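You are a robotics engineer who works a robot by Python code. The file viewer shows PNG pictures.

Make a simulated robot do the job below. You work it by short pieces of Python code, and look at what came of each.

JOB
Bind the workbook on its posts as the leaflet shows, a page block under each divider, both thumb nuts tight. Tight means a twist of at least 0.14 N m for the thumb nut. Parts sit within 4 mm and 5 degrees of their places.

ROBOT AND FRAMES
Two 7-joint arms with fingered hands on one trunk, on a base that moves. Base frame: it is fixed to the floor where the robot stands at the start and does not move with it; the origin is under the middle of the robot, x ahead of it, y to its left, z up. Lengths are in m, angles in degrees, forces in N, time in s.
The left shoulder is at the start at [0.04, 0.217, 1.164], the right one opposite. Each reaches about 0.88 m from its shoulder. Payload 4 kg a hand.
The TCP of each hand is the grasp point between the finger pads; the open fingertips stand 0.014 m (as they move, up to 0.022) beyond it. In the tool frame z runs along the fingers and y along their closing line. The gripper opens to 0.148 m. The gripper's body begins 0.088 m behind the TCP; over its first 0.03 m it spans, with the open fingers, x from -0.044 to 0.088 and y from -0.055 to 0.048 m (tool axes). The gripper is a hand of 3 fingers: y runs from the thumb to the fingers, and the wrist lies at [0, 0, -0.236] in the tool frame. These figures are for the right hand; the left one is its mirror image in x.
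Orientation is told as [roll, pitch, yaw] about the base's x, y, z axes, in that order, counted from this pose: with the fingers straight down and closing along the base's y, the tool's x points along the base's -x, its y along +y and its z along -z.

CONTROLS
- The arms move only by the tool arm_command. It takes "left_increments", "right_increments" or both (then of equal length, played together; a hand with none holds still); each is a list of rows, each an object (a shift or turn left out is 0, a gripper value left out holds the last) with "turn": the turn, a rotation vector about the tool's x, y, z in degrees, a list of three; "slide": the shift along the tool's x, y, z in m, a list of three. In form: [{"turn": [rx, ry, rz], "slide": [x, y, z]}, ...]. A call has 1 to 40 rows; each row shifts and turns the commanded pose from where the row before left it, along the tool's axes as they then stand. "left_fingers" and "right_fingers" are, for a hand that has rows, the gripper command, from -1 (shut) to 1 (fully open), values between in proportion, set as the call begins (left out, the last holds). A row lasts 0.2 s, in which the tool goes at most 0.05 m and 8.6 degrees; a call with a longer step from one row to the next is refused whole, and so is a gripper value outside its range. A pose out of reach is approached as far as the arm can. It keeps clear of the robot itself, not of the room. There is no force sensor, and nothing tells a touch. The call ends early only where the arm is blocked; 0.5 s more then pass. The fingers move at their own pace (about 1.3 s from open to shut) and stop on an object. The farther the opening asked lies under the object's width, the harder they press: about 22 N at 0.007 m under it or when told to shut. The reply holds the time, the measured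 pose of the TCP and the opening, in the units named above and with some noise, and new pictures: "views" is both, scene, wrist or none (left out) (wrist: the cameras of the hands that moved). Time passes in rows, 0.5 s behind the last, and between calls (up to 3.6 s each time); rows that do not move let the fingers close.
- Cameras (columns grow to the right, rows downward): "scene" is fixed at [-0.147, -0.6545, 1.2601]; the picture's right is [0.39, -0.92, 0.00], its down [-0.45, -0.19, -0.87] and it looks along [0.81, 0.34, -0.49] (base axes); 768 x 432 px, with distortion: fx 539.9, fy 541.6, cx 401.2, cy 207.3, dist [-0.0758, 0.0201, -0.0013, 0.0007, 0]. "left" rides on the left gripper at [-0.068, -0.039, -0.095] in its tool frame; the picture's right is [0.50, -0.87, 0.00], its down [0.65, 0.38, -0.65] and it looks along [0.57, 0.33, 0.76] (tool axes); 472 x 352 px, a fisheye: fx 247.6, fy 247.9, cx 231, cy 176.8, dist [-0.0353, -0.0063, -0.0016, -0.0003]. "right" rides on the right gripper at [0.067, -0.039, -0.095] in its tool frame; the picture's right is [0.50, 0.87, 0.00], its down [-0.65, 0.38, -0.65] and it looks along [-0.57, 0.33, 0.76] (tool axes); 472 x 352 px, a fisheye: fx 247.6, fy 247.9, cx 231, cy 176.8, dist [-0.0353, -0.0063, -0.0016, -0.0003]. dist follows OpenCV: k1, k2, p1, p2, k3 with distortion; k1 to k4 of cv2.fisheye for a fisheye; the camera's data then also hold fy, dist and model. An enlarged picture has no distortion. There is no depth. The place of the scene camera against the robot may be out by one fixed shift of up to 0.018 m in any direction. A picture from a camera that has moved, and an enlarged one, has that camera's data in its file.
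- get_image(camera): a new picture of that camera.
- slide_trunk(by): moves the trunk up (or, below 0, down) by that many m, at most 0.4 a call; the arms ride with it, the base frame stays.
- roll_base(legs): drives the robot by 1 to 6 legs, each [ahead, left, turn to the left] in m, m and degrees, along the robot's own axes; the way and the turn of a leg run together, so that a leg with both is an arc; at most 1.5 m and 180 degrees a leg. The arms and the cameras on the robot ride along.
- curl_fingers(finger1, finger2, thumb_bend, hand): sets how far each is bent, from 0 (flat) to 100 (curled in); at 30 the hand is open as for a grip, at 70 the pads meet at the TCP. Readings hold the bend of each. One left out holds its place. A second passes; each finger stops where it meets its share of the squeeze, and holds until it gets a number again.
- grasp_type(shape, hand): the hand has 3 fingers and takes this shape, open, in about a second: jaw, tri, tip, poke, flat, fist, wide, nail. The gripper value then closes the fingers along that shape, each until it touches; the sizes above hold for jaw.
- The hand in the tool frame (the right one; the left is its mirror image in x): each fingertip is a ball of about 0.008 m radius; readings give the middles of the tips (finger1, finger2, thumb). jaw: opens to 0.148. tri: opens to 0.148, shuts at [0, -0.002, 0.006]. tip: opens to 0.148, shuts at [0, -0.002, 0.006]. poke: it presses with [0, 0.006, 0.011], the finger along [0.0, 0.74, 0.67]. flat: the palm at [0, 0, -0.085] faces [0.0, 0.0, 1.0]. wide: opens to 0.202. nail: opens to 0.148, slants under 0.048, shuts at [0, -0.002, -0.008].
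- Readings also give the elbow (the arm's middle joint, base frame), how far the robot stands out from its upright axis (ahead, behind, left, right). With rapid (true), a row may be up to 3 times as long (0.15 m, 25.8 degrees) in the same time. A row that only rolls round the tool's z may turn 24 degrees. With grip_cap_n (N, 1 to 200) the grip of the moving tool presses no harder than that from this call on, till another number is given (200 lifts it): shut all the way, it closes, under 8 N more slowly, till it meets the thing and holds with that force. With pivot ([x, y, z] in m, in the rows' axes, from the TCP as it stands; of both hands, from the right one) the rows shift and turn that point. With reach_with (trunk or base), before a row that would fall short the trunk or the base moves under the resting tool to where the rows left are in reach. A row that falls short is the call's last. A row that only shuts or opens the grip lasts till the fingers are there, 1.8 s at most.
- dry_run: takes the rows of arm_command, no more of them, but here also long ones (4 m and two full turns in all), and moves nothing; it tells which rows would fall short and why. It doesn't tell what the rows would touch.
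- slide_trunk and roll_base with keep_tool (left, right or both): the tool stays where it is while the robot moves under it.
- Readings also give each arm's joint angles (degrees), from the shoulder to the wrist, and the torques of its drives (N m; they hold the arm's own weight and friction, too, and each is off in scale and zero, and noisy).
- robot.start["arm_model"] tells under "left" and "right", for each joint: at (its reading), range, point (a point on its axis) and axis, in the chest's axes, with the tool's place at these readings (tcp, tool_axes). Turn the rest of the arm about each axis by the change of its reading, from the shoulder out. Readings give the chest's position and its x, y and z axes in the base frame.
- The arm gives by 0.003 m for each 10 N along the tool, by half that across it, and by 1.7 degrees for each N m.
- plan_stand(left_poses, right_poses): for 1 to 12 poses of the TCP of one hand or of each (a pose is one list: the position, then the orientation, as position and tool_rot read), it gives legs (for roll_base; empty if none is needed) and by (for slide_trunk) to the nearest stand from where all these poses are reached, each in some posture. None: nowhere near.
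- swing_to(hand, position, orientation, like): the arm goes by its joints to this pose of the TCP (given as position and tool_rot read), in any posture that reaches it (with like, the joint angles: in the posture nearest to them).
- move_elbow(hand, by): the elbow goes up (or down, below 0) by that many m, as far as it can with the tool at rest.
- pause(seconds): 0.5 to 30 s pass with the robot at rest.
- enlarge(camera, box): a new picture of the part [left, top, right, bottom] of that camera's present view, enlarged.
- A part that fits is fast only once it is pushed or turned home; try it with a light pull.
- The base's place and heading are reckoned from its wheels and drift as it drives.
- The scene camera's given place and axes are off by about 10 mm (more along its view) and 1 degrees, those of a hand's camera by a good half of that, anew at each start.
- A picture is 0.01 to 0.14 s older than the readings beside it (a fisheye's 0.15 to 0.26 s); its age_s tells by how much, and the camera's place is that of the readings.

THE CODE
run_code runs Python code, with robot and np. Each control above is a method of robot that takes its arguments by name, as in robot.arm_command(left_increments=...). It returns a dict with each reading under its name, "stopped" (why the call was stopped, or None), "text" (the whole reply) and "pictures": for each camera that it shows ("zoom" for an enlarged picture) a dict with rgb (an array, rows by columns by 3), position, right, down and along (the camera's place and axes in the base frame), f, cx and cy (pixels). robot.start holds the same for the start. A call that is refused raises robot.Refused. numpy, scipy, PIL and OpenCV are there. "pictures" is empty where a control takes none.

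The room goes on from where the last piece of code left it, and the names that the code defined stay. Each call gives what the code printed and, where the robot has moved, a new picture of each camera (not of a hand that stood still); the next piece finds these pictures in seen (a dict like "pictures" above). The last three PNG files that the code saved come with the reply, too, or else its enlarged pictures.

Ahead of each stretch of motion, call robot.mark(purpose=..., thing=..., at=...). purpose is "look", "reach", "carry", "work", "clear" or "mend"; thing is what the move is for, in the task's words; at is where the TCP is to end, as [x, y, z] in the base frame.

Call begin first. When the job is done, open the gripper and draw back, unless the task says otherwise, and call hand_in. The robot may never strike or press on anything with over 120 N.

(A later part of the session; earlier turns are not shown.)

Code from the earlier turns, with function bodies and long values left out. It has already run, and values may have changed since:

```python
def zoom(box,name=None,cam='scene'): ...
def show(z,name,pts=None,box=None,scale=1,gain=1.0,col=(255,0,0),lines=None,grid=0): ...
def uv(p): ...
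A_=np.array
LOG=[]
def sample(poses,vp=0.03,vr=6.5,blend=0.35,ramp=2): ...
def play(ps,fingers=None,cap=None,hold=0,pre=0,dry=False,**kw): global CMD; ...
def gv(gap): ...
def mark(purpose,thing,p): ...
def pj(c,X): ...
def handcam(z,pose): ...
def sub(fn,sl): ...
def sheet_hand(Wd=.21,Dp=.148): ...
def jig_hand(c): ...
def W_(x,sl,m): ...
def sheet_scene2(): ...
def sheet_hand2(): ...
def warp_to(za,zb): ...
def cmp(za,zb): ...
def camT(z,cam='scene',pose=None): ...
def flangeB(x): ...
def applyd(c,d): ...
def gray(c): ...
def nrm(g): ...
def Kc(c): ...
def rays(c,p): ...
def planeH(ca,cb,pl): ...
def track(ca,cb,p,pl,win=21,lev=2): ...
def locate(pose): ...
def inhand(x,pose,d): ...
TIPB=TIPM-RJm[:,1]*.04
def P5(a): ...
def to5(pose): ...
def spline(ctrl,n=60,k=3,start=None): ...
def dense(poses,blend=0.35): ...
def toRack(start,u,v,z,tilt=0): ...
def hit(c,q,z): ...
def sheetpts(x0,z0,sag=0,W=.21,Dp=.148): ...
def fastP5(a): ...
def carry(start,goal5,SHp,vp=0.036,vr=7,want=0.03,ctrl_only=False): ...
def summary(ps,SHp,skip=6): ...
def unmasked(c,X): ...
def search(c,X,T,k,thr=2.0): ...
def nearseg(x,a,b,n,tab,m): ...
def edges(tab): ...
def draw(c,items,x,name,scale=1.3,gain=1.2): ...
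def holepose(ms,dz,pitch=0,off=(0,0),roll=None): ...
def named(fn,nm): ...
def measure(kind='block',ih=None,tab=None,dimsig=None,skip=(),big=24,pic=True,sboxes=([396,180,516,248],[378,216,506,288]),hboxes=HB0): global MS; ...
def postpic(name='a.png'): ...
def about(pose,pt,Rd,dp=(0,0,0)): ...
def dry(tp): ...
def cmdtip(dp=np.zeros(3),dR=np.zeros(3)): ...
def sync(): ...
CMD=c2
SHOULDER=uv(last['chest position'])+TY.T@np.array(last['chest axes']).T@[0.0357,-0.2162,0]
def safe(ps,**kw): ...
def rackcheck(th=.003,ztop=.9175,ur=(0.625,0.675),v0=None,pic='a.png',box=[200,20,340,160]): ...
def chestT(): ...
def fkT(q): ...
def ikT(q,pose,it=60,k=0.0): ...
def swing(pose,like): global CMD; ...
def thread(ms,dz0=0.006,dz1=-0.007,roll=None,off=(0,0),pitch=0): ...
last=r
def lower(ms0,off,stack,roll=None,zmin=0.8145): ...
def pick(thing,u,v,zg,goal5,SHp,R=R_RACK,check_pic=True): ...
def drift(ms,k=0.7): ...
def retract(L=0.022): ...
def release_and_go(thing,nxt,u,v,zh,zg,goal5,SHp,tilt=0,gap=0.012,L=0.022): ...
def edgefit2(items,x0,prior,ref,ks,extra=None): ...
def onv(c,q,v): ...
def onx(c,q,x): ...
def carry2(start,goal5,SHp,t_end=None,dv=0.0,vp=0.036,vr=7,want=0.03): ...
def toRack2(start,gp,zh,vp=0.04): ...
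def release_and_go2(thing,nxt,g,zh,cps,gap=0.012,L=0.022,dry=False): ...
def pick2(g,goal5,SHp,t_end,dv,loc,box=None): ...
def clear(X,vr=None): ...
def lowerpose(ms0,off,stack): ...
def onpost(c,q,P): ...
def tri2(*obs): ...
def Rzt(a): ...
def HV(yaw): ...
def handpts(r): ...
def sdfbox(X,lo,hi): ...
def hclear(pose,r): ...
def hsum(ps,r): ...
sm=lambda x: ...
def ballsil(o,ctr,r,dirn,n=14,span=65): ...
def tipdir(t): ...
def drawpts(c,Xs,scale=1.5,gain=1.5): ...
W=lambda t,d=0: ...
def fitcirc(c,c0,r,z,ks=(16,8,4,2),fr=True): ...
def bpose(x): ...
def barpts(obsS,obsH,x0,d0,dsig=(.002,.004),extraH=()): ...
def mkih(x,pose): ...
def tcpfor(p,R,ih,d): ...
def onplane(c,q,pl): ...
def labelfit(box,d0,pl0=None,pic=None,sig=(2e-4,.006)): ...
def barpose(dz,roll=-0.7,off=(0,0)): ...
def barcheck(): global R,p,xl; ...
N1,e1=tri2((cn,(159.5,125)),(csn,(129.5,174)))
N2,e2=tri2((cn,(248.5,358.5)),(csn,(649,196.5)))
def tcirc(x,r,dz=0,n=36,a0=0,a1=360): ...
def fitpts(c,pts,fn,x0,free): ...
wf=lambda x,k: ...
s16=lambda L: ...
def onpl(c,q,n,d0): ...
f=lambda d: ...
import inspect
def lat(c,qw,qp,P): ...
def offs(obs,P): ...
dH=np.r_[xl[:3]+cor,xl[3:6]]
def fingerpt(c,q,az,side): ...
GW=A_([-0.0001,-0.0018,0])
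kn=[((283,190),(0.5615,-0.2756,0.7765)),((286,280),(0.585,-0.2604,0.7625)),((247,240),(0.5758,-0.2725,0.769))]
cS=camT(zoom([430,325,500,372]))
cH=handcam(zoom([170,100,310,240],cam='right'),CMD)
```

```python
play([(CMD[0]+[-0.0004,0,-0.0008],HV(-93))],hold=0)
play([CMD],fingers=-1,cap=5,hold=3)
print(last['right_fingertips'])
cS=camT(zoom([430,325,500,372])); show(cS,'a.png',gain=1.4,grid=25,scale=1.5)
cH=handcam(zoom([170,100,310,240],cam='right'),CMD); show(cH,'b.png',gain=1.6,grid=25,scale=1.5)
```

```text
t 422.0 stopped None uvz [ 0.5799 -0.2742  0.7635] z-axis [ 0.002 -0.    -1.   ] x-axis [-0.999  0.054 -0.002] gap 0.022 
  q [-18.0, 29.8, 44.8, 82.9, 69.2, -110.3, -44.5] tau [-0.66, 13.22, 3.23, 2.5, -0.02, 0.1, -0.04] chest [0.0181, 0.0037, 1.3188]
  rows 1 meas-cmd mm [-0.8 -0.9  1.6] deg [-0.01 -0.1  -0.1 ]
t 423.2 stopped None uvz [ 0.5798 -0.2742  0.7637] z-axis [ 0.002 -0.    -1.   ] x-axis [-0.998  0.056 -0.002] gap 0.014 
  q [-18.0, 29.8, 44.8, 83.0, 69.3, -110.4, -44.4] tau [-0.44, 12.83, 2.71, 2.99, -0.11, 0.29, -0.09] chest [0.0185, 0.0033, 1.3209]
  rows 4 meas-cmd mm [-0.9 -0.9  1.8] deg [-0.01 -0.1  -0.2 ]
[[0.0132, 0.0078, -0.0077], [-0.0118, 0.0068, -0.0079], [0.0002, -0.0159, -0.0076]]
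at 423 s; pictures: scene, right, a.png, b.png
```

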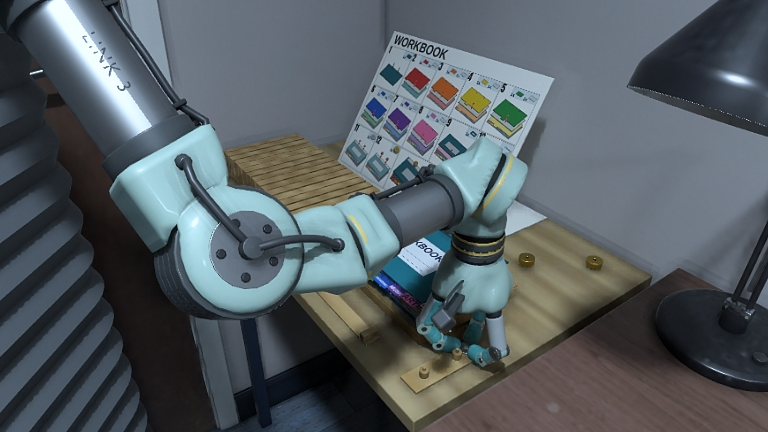

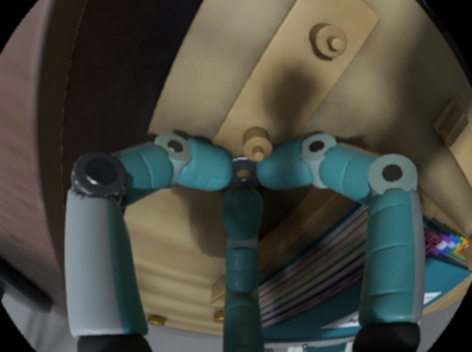

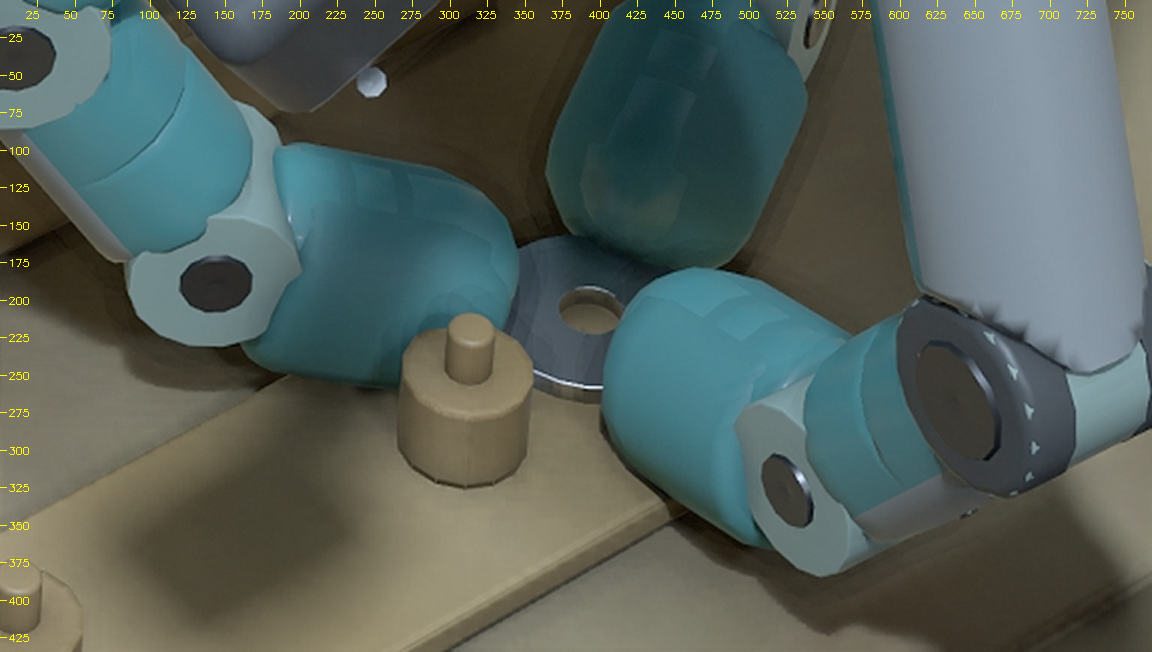

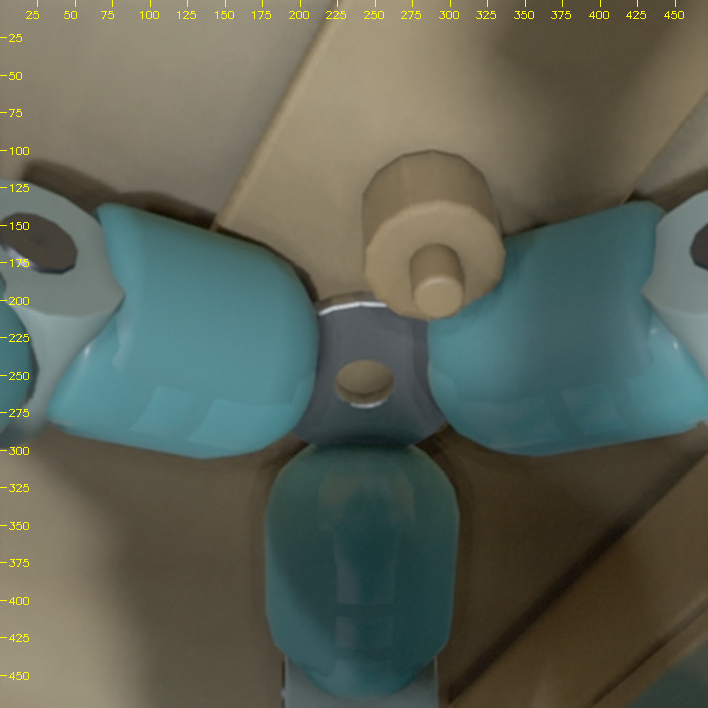

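```python
mark('carry','washer',[0.686,-0.152,0.822])
p=CMD[0].copy()
play([(p+[0,0,z],HV(-93)) for z in (0.004,0.011,0.019)],hold=2)
print(last['right_fingertips'])
cS=camT(zoom([430,315,500,362])); show(cS,'a.png',gain=1.4,grid=25,scale=1.5)
cH=handcam(zoom([205,145,275,215],cam='right'),CMD); show(cH,'b.png',gain=1.6,grid=25,scale=1.5)
```

```text
t 424.3 stopped None uvz [ 0.5794 -0.2735  0.7796] z-axis [ 0.002 -0.    -1.   ] x-axis [-0.998  0.056 -0.002] gap 0.014 
  q [-19.2, 30.4, 45.5, 86.2, 72.4, -114.0, -41.0] tau [-0.7, 14.84, 3.29, 3.46, 0.08, -0.03, -0.08] chest [0.0187, 0.0028, 1.3209]
  rows 5 meas-cmd mm [-1.3 -0.2 -1.3] deg [-0.01 -0.1  -0.2 ]
[[0.0132, 0.0078, -0.0077], [-0.0118, 0.0068, -0.0079], [0.0002, -0.0159, -0.0076]]
at 424 s; pictures: scene, right, a.png, b.png
```

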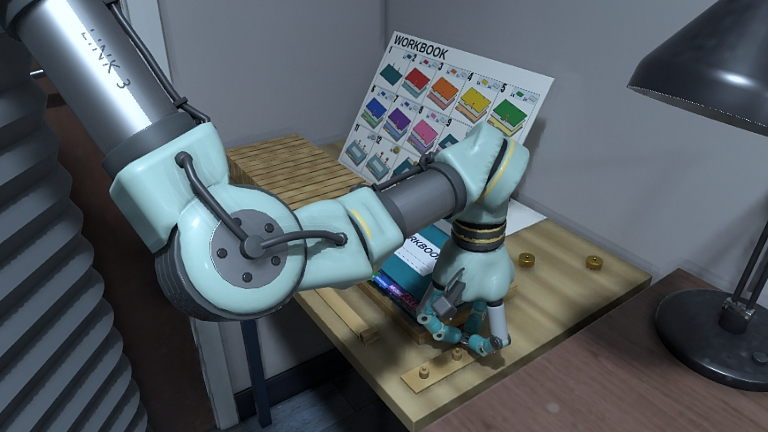

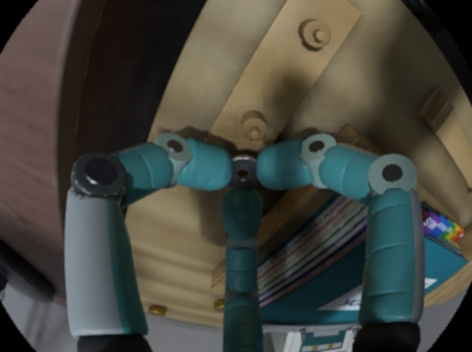

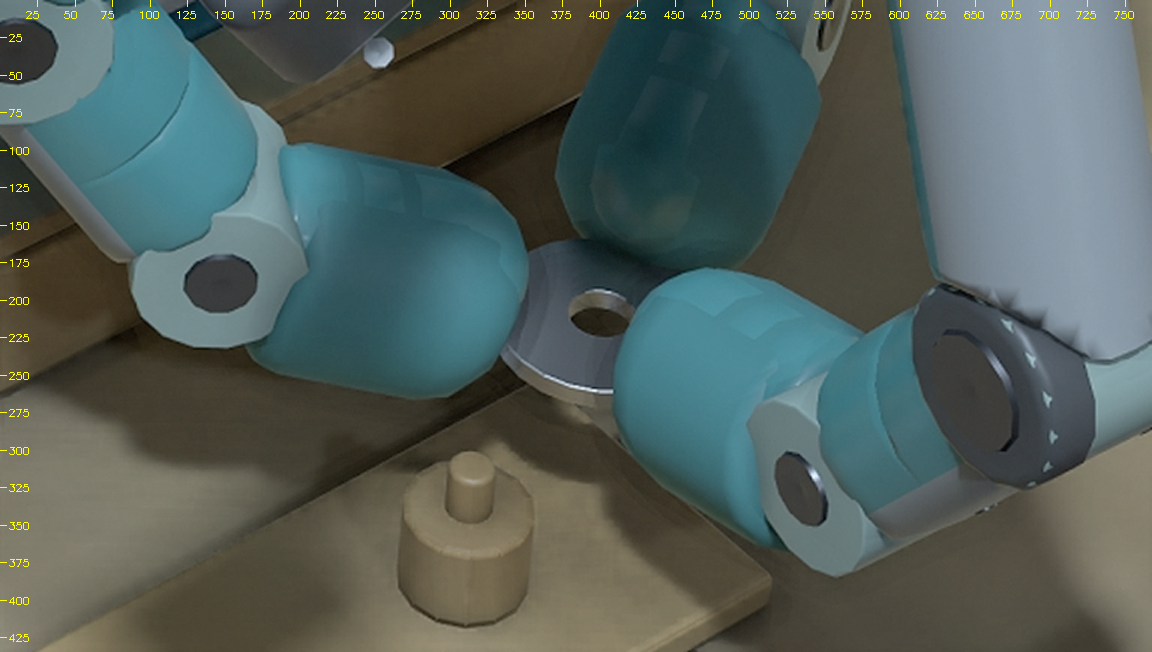

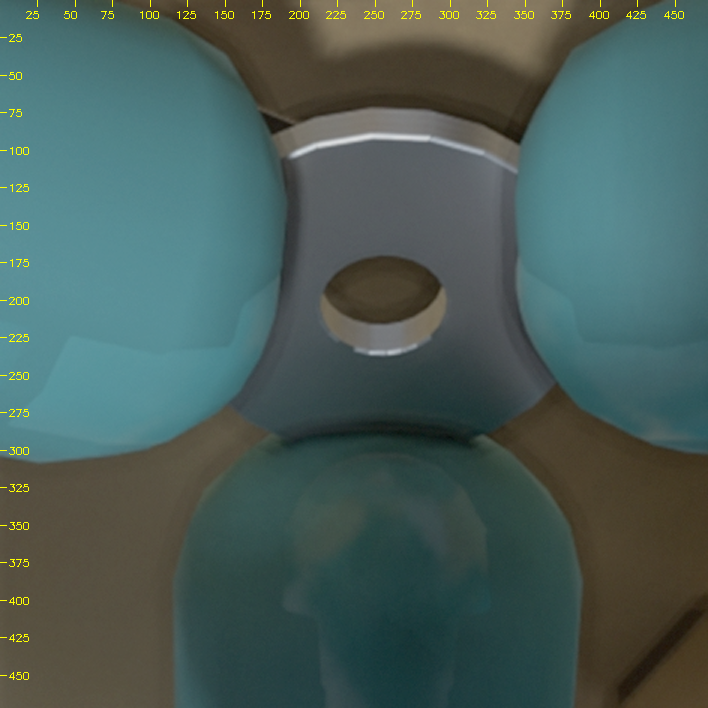

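```python
tgt=A_([0.6859,-0.1528,0.838])
ps=sample([CMD,(A_([CMD[0][0],CMD[0][1]-0.002,0.872]),HV(-95)),(A_([tgt[0],tgt[1],0.876]),HV(-180)),(tgt,HV(-180))],vp=0.028,vr=8,blend=0.35)
hsum(ps,0.015); print(np.round([p[0] for p in ps],3).tolist())
safe(ps,hold=3)
print(pj(camT(robot.get_image(camera='scene')['pictures']['scene']),TIPB))
cS2=camT(zoom([459,223,479,245])); show(cS2,'a.png',gain=1.4,grid=25,scale=1.5)
cH3=handcam(zoom([215,140,265,190],cam='right'),CMD); show(cH3,'b.png',gain=1.8,grid=25,scale=1.5)
```

```text
17 {'table': 0.012, 'jig': 0.022, 'book': 0.003, 'tabs': 0.019, 'leaf': 0.059, 'desk': 0.038} wr-sh 0.477..0.548
[[0.581, -0.273, 0.79], [0.581, -0.274, 0.807], [0.581, -0.274, 0.833], [0.585, -0.27, 0.858], [0.594, -0.26, 0.867], [0.603, -0.25, 0.871], [0.612, -0.239, 0.873], [0.621, -0.228, 0.874], [0.63, -0.217, 0.874], [0.64, -0.207, 0.874], [0.649, -0.196, 0.875], [0.658, -0.185, 0.875], [0.667, -0.174, 0.874], [0.677, -0.164, 0.872], [0.686, -0.153, 0.864], [0.686, -0.153, 0.847], [0.686, -0.153, 0.838]]
t 428.4 stopped None uvz [ 0.6862 -0.1552  0.8385] z-axis [ 0.    -0.003 -1.   ] x-axis [-0.003  1.    -0.003] gap 0.014 
  q [3.4, 41.7, 25.0, 76.5, 77.8, -122.4, 62.8] tau [5.61, 16.55, 3.53, 3.68, 0.07, 0.14, -0.03] chest [0.0193, 0.0027, 1.3195]
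  rows 20 meas-cmd mm [ 0.3 -2.4  0.5] deg [-0.2 -0.   0.2]
[468.6095 234.4332]
at 428 s; pictures: scene, right, a.png, b.png
```

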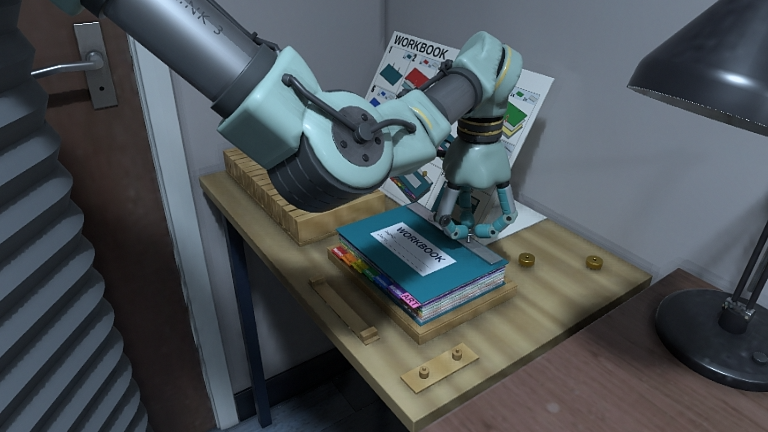

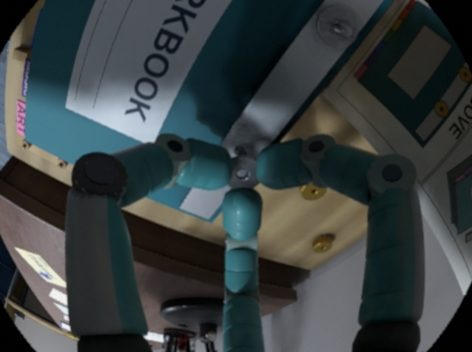

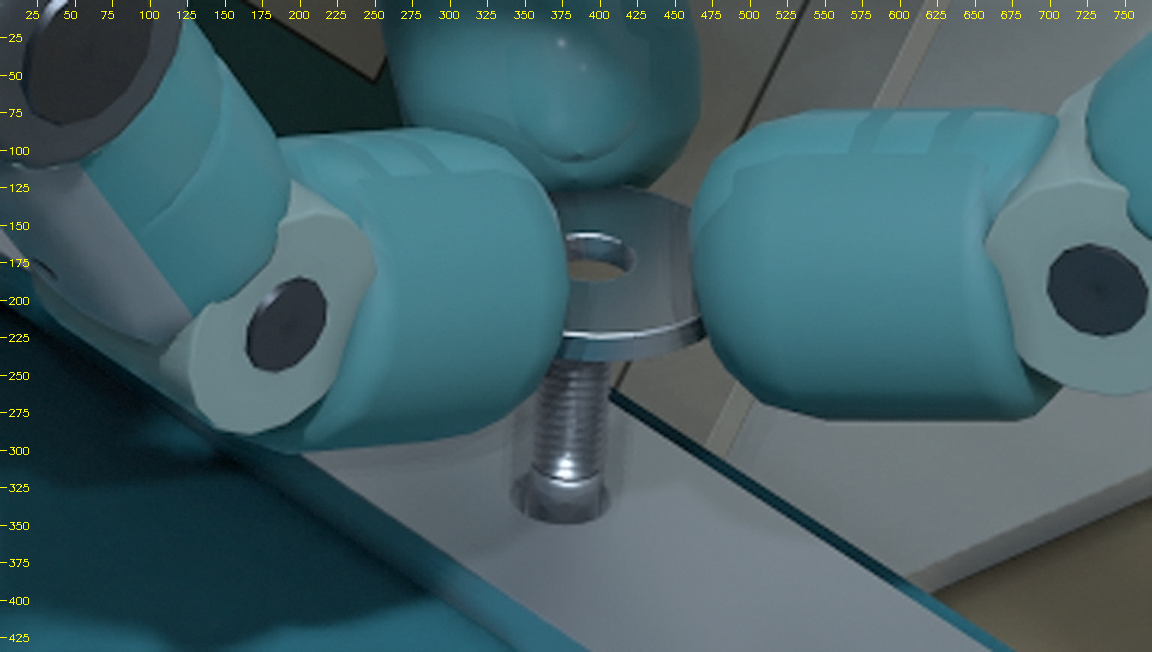

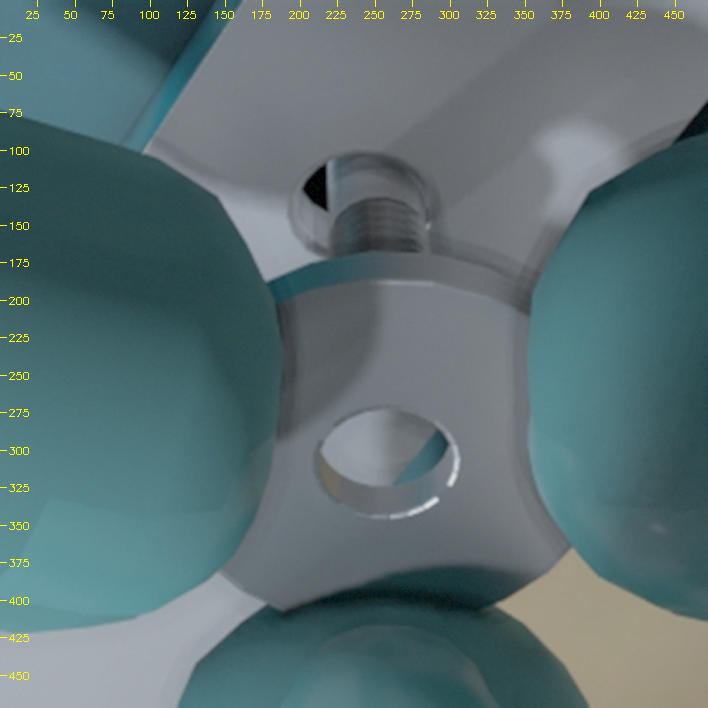

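```python
e=offs([(cS2,(393.5,171),(380,285)),(applyd(cH3,dH),(258,308),(253,150))],TIPB)
p=CMD[0]+A_([-e[0],-e[1],-0.003])
play([(p,HV(-180))],hold=2)
cS2=camT(zoom([459,223,479,245])); show(cS2,'a.png',gain=1.4,grid=25,scale=1.5)
cH3=handcam(zoom([215,140,265,190],cam='right'),CMD); show(cH3,'b.png',gain=1.8,grid=25,scale=1.5)
```

```text
0.32 [ 0.71 -0.7 ] z part 0.8384 z post pt 0.8248
0.33 [-0.81 -0.58] z part 0.8386 z post pt 0.8204
part - post mm [-0.05 -0.5 ]
t 429.1 stopped None uvz [ 0.6866 -0.1539  0.8347] z-axis [-0.002 -0.003 -1.   ] x-axis [-0.003  1.    -0.003] gap 0.014 
  q [3.6, 41.5, 24.7, 76.2, 77.3, -121.8, 62.4] tau [5.39, 16.1, 4.0, 3.96, -0.01, 0.19, -0.1] chest [0.0194, 0.0027, 1.3195]
  rows 3 meas-cmd mm [ 0.7 -1.6 -0.3] deg [-0.2  0.1  0.2]
at 429 s; pictures: scene, a.png, b.png
```

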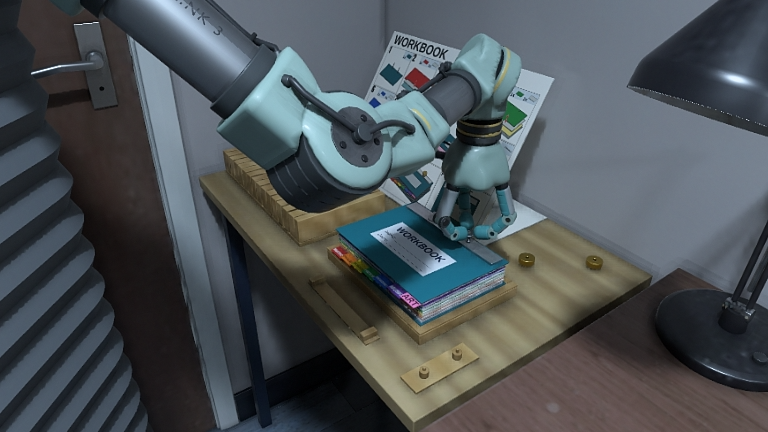

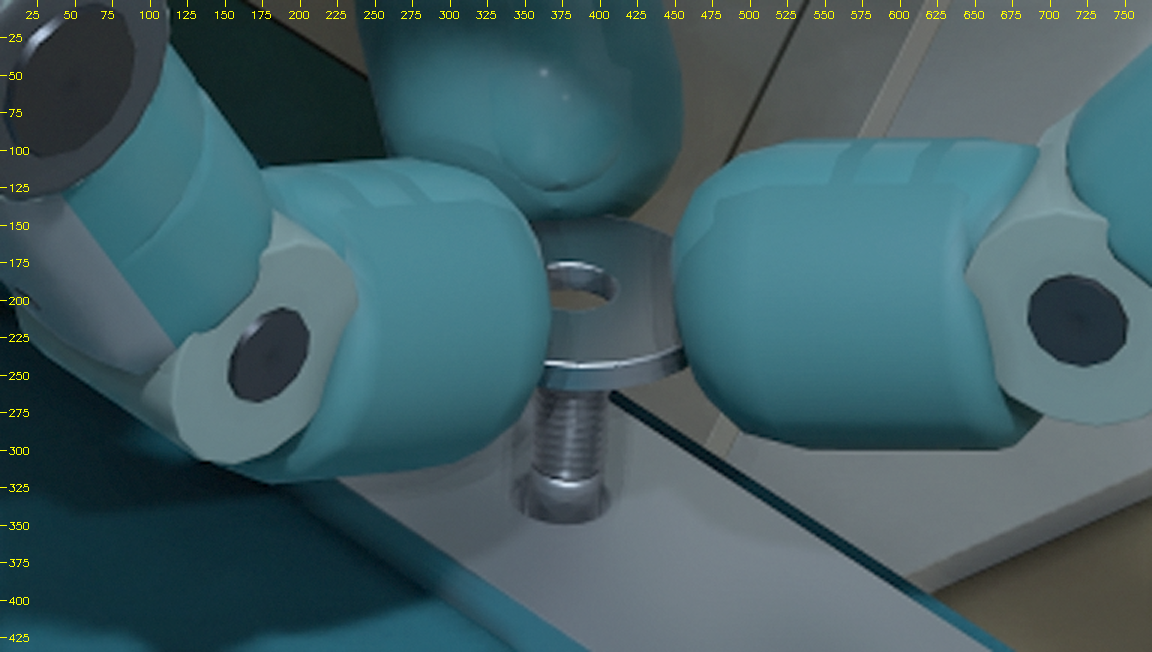

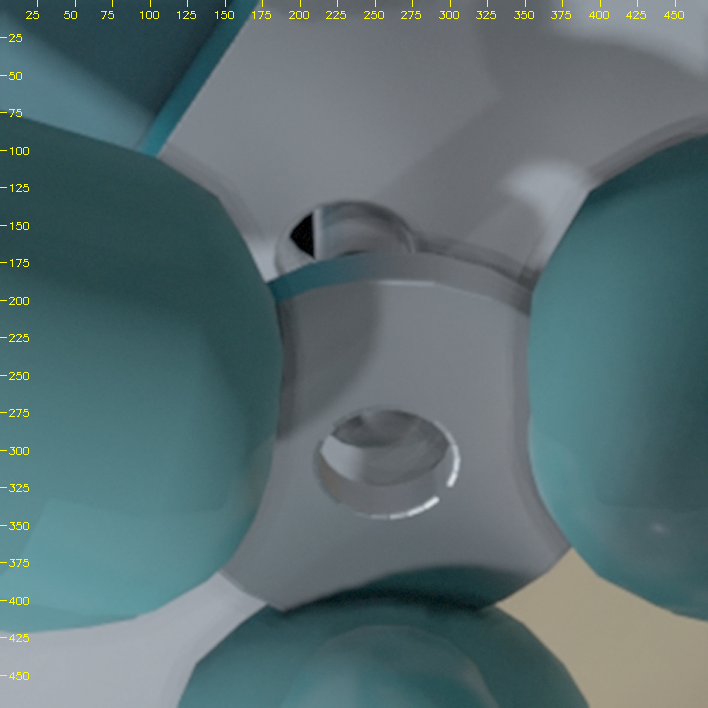

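```python
e=offs([(cS2,(382,190),(380,285)),(applyd(cH3,dH),(258,308),(242.5,160))],TIPB)
p=CMD[0]+0.7*A_([-e[0],-e[1],0])
play([(p+[0,0,-0.0015],HV(-180)),(p+[0,0,-0.004],HV(-180)),(p+[0,0,-0.0065],HV(-180))],hold=1)
cS2=camT(zoom([459,223,479,245])); show(cS2,'a.png',gain=1.4,grid=25,scale=1)
cH3=handcam(zoom([215,140,265,190],cam='right'),CMD); show(cH3,'b.png',gain=1.8,grid=25,scale=1)
```

```text
-0.66 [ 0.71 -0.7 ] z part 0.8361 z post pt 0.8248
-0.5 [-0.81 -0.58] z part 0.8352 z post pt 0.8181
part - post mm [-0.03  0.9 ]
t 430.2 stopped None uvz [ 0.6846 -0.1535  0.8278] z-axis [-0.002 -0.003 -1.   ] x-axis [-0.003  1.    -0.003] gap 0.0141 
  q [3.7, 41.1, 24.5, 75.1, 76.0, -120.1, 61.0] tau [6.29, 16.38, 4.01, 3.54, -0.08, 0.22, -0.08] chest [0.0193, 0.0027, 1.3195]
  rows 4 meas-cmd mm [-1.4 -0.6 -0.7] deg [-0.2  0.1  0.2]
at 430 s; pictures: scene, right, a.png, b.png
```

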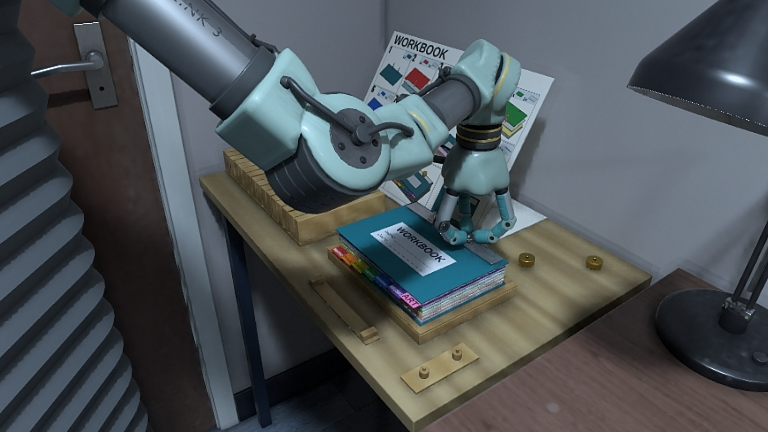

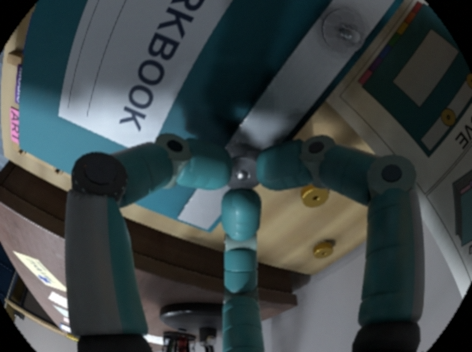

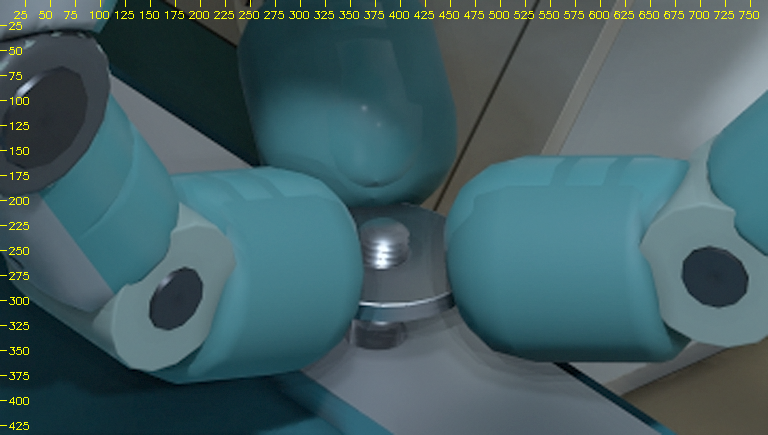

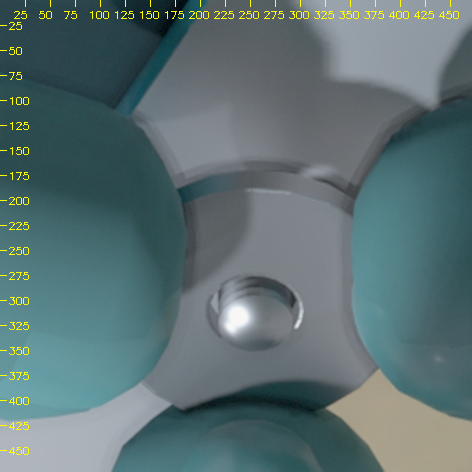

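```python
p=CMD[0].copy()
play([(p+[0,0,-0.003],HV(-180)),(p+[0,0,-0.0058],HV(-180))],hold=0)
mark('clear','washer',[0.686,-0.153,0.87])
play([CMD],fingers=gv(0.035),hold=2)
cS2=camT(zoom([455,218,485,250])); show(cS2,'a.png',gain=1.4,grid=25,scale=1)
cH3=handcam(zoom([180,110,300,230],cam='right'),CMD); show(cH3,'b.png',gain=1.8,grid=25,scale=1)
cN=handcam(zoom([285,165,355,275],cam='right'),CMD); show(cN,'c.png',gain=1.5,grid=25,scale=1.5)
print(N1,N2,SHOULDER)
print({k:v for k,v in last.items() if k not in('pictures','text')})
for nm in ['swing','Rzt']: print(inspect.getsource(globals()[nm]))
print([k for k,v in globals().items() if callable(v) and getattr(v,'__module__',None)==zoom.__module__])
```

```text
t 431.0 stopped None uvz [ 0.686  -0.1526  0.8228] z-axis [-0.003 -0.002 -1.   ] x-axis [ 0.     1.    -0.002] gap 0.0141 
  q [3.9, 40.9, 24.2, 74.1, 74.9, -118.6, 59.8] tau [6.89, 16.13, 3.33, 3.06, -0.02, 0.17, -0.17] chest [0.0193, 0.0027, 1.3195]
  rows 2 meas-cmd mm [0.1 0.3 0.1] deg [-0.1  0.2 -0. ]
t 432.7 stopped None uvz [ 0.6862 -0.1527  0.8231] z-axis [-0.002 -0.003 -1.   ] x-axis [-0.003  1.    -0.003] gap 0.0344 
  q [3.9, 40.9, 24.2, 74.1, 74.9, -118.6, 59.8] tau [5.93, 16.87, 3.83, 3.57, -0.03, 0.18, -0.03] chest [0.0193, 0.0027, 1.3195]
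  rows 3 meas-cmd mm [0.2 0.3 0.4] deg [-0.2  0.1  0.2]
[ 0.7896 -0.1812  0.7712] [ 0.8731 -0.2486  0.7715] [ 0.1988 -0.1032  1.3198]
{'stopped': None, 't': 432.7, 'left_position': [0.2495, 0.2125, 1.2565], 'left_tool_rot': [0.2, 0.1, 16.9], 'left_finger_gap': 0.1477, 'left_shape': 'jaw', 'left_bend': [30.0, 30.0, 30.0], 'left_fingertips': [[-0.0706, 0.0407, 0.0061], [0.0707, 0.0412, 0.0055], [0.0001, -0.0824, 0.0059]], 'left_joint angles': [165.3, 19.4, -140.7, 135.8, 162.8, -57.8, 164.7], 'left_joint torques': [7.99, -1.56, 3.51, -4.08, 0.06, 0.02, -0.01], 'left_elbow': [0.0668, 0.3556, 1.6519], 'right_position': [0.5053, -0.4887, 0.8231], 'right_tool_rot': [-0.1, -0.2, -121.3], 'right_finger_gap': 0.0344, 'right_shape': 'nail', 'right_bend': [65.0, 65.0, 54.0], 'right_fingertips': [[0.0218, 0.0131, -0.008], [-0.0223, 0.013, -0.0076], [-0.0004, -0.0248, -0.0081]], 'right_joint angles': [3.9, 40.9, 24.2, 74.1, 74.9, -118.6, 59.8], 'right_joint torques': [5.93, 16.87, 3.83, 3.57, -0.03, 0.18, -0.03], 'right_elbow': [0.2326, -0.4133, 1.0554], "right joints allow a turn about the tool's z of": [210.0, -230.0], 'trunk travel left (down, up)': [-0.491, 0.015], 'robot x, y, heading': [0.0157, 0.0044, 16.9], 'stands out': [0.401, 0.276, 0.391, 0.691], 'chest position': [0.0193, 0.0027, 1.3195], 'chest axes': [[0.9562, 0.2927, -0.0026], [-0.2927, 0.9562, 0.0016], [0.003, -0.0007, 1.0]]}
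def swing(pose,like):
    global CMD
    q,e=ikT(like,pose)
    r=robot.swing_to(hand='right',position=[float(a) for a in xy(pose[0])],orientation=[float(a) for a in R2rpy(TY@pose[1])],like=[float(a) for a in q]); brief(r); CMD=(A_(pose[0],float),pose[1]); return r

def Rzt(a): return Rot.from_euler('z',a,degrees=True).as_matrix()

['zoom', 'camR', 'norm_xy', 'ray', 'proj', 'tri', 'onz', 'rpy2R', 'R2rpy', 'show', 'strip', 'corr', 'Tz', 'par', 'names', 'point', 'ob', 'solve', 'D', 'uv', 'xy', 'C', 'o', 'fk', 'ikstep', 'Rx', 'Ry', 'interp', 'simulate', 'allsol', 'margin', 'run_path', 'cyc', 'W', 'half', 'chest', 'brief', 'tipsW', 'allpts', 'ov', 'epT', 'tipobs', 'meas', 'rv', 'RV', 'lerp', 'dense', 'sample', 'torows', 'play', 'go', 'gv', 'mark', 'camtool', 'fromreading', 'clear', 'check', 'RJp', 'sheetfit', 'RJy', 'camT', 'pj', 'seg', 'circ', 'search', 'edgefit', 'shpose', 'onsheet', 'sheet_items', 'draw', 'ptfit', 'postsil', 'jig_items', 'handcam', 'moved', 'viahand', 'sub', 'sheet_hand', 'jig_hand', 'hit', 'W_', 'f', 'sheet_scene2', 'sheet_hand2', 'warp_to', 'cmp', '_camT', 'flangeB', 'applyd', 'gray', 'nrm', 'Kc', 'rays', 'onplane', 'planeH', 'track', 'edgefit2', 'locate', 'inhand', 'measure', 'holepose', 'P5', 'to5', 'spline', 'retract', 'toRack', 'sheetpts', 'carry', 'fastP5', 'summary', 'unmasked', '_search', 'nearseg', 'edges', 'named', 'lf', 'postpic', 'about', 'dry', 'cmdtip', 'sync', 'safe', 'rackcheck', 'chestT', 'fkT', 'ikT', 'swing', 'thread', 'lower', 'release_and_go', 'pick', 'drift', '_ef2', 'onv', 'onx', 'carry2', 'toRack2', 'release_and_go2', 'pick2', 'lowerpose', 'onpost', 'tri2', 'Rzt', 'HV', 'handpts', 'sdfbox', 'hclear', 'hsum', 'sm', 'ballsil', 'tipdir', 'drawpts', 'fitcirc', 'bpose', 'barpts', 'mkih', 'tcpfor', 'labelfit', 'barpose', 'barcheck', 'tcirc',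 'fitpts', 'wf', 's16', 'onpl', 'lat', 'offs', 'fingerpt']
at 433 s; pictures: scene, right, a.png, b.png, c.png
```

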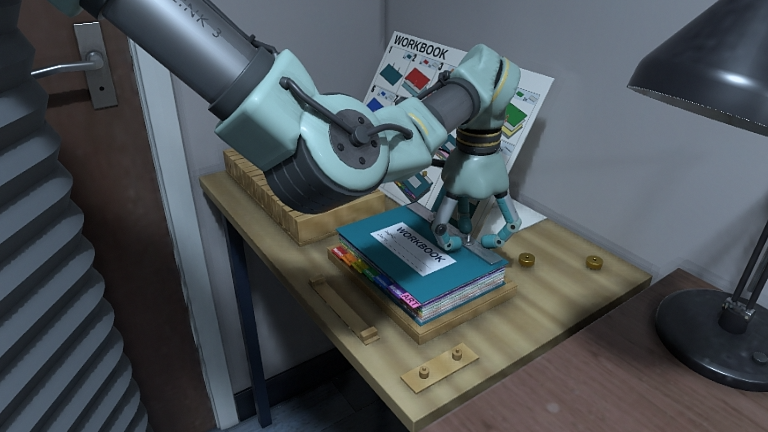

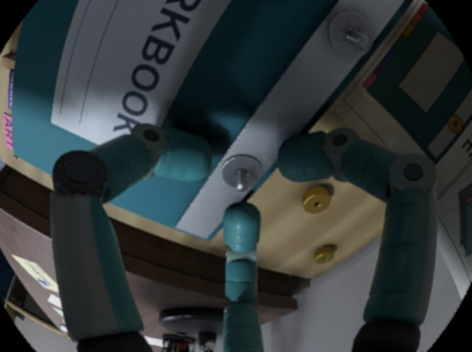

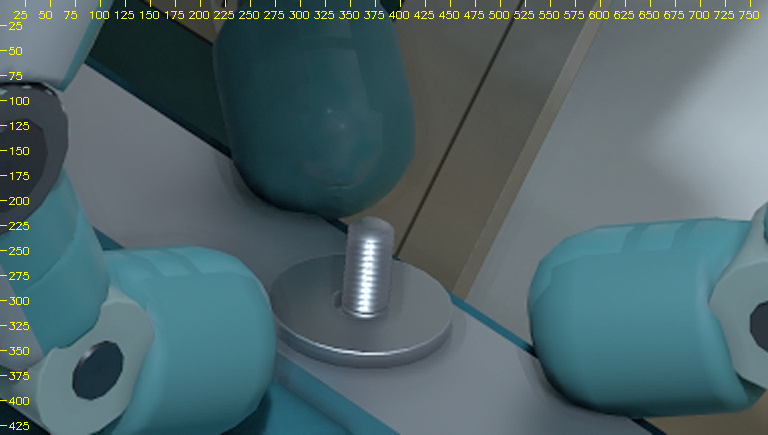

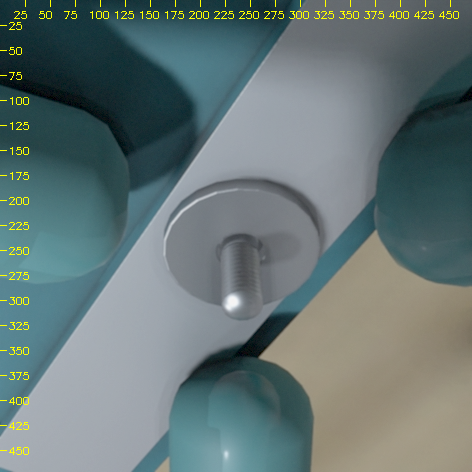

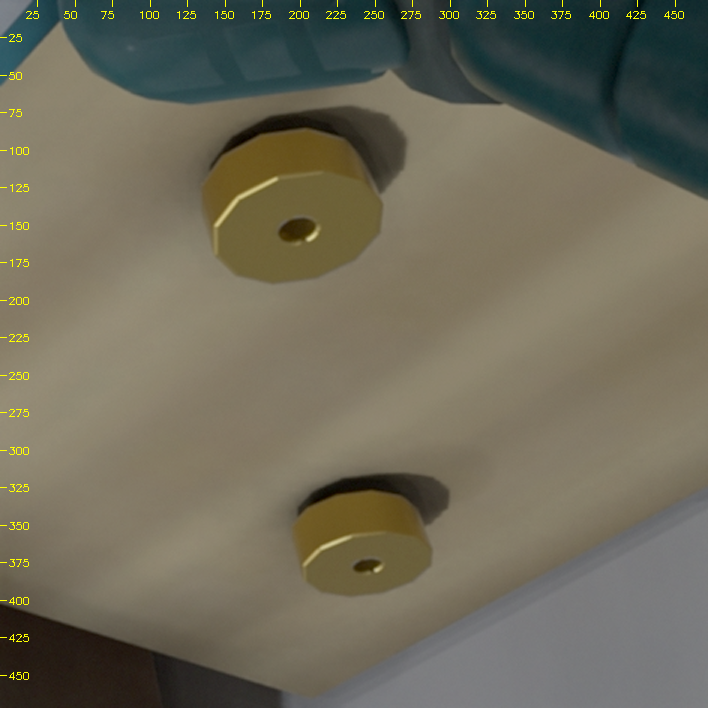

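```python
r=robot.get_image(camera='left'); cL=r['pictures']['left']; show(cL,'a.png',gain=1.8,scale=2,grid=50)
print({k:v for k,v in cL.items() if k!='rgb'})
print(robot.start['stands out'])
print([l['stands out'] for l in LOG[::15]])
for j in robot.start['arm_model']['right']['joints'] if 'joints' in robot.start['arm_model']['right'] else [robot.start['arm_model']['right']]: print(j)
```

```text
{'position': array([0.3262, 0.1944, 1.3501]), 'right': array([-0.2259, -0.9741,  0.0005]), 'down': array([-0.7348,  0.1708,  0.6563]), 'along': array([-0.6394,  0.1479, -0.7545]), 'f': 247.6, 'cx': 231.0, 'cy': 176.8, 'fy': 247.9, 'dist': array([-0.0353, -0.0063, -0.0016, -0.0003]), 'model': 'fisheye', 'age_s': 0.228}
[0.511, 0.276, 0.393, 0.471]
[[0.512, 0.276, 0.392, 0.471], [0.631, 0.276, 0.392, 0.447], [0.554, 0.276, 0.392, 0.54], [0.38, 0.276, 0.393, 0.549], [0.38, 0.276, 0.391, 0.537], [0.729, 0.276, 0.392, 0.446], [0.38, 0.276, 0.391, 0.548], [0.38, 0.276, 0.391, 0.541], [0.38, 0.276, 0.391, 0.512], [0.691, 0.276, 0.393, 0.456], [0.429, 0.276, 0.391, 0.677], [0.38, 0.276, 0.391, 0.67]]
{'at': [100.54, 35.02, -77.16, 112.14, -122.16, 130.81, 122.42], 'range': [[-66.0, 170.0], [-23.0, 147.0], [-147.0, 147.0], [2.0, 144.0], [-164.0, 164.0], [-164.0, 164.0], [-172.0, 172.0]], 'point': [[0.0357, -0.146, 0.001], [0.0357, -0.2162, 0.001], [0.1239, -0.2791, 0.0178], [0.3449, -0.4018, 0.0666], [0.3879, -0.3237, 0.0959], [0.4196, -0.1431, 0.1414], [0.4199, -0.1431, 0.0864]], 'axis': [[0.0, -1.0, 0.0003], [0.1866, -0.0003, -0.9824], [0.8046, -0.5738, 0.153], [-0.3072, -0.1817, 0.9342], [0.1676, 0.956, 0.241], [-0.4614, 0.7309, -0.5029], [0.0061, 0.0, -1.0]], 'slides': [False, False, False, False, False, False, False], 'tcp': [0.421, -0.1431, -0.0942], 'tool_axes': [[-1.0, -0.0003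, -0.0061], [-0.0003, 1.0, 0.0], [0.0061, 0.0, -1.0]]}
at 433 s; pictures: a.png
```

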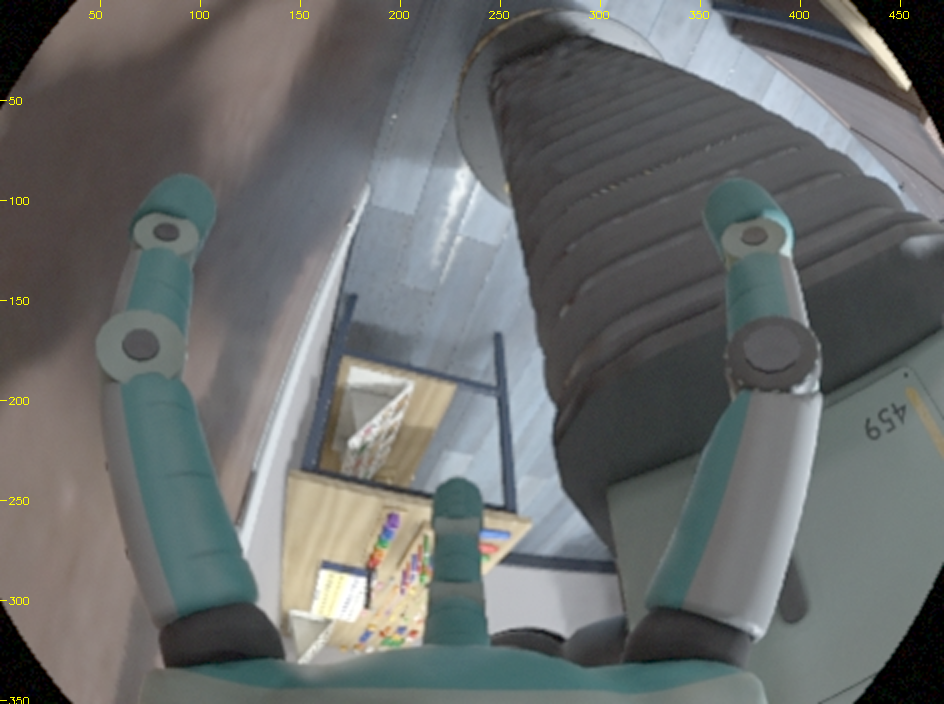

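```python
cA=camT(zoom([560,0,768,400])); show(cA,'a.png',gain=1.6,grid=50,scale=2)
cB=camT(zoom([500,225,665,300])); show(cB,'b.png',gain=1.4,grid=50,scale=1.5)
cC=handcam(zoom([100,200,380,352],cam='right'),CMD); show(cC,'c.png',gain=1.8,grid=50,scale=2)
print(cA['rgb'].shape,cC['rgb'].shape)
```

```text
(435, 768, 3) (472, 472, 3)
at 433 s; pictures: a.png, b.png, c.png
```

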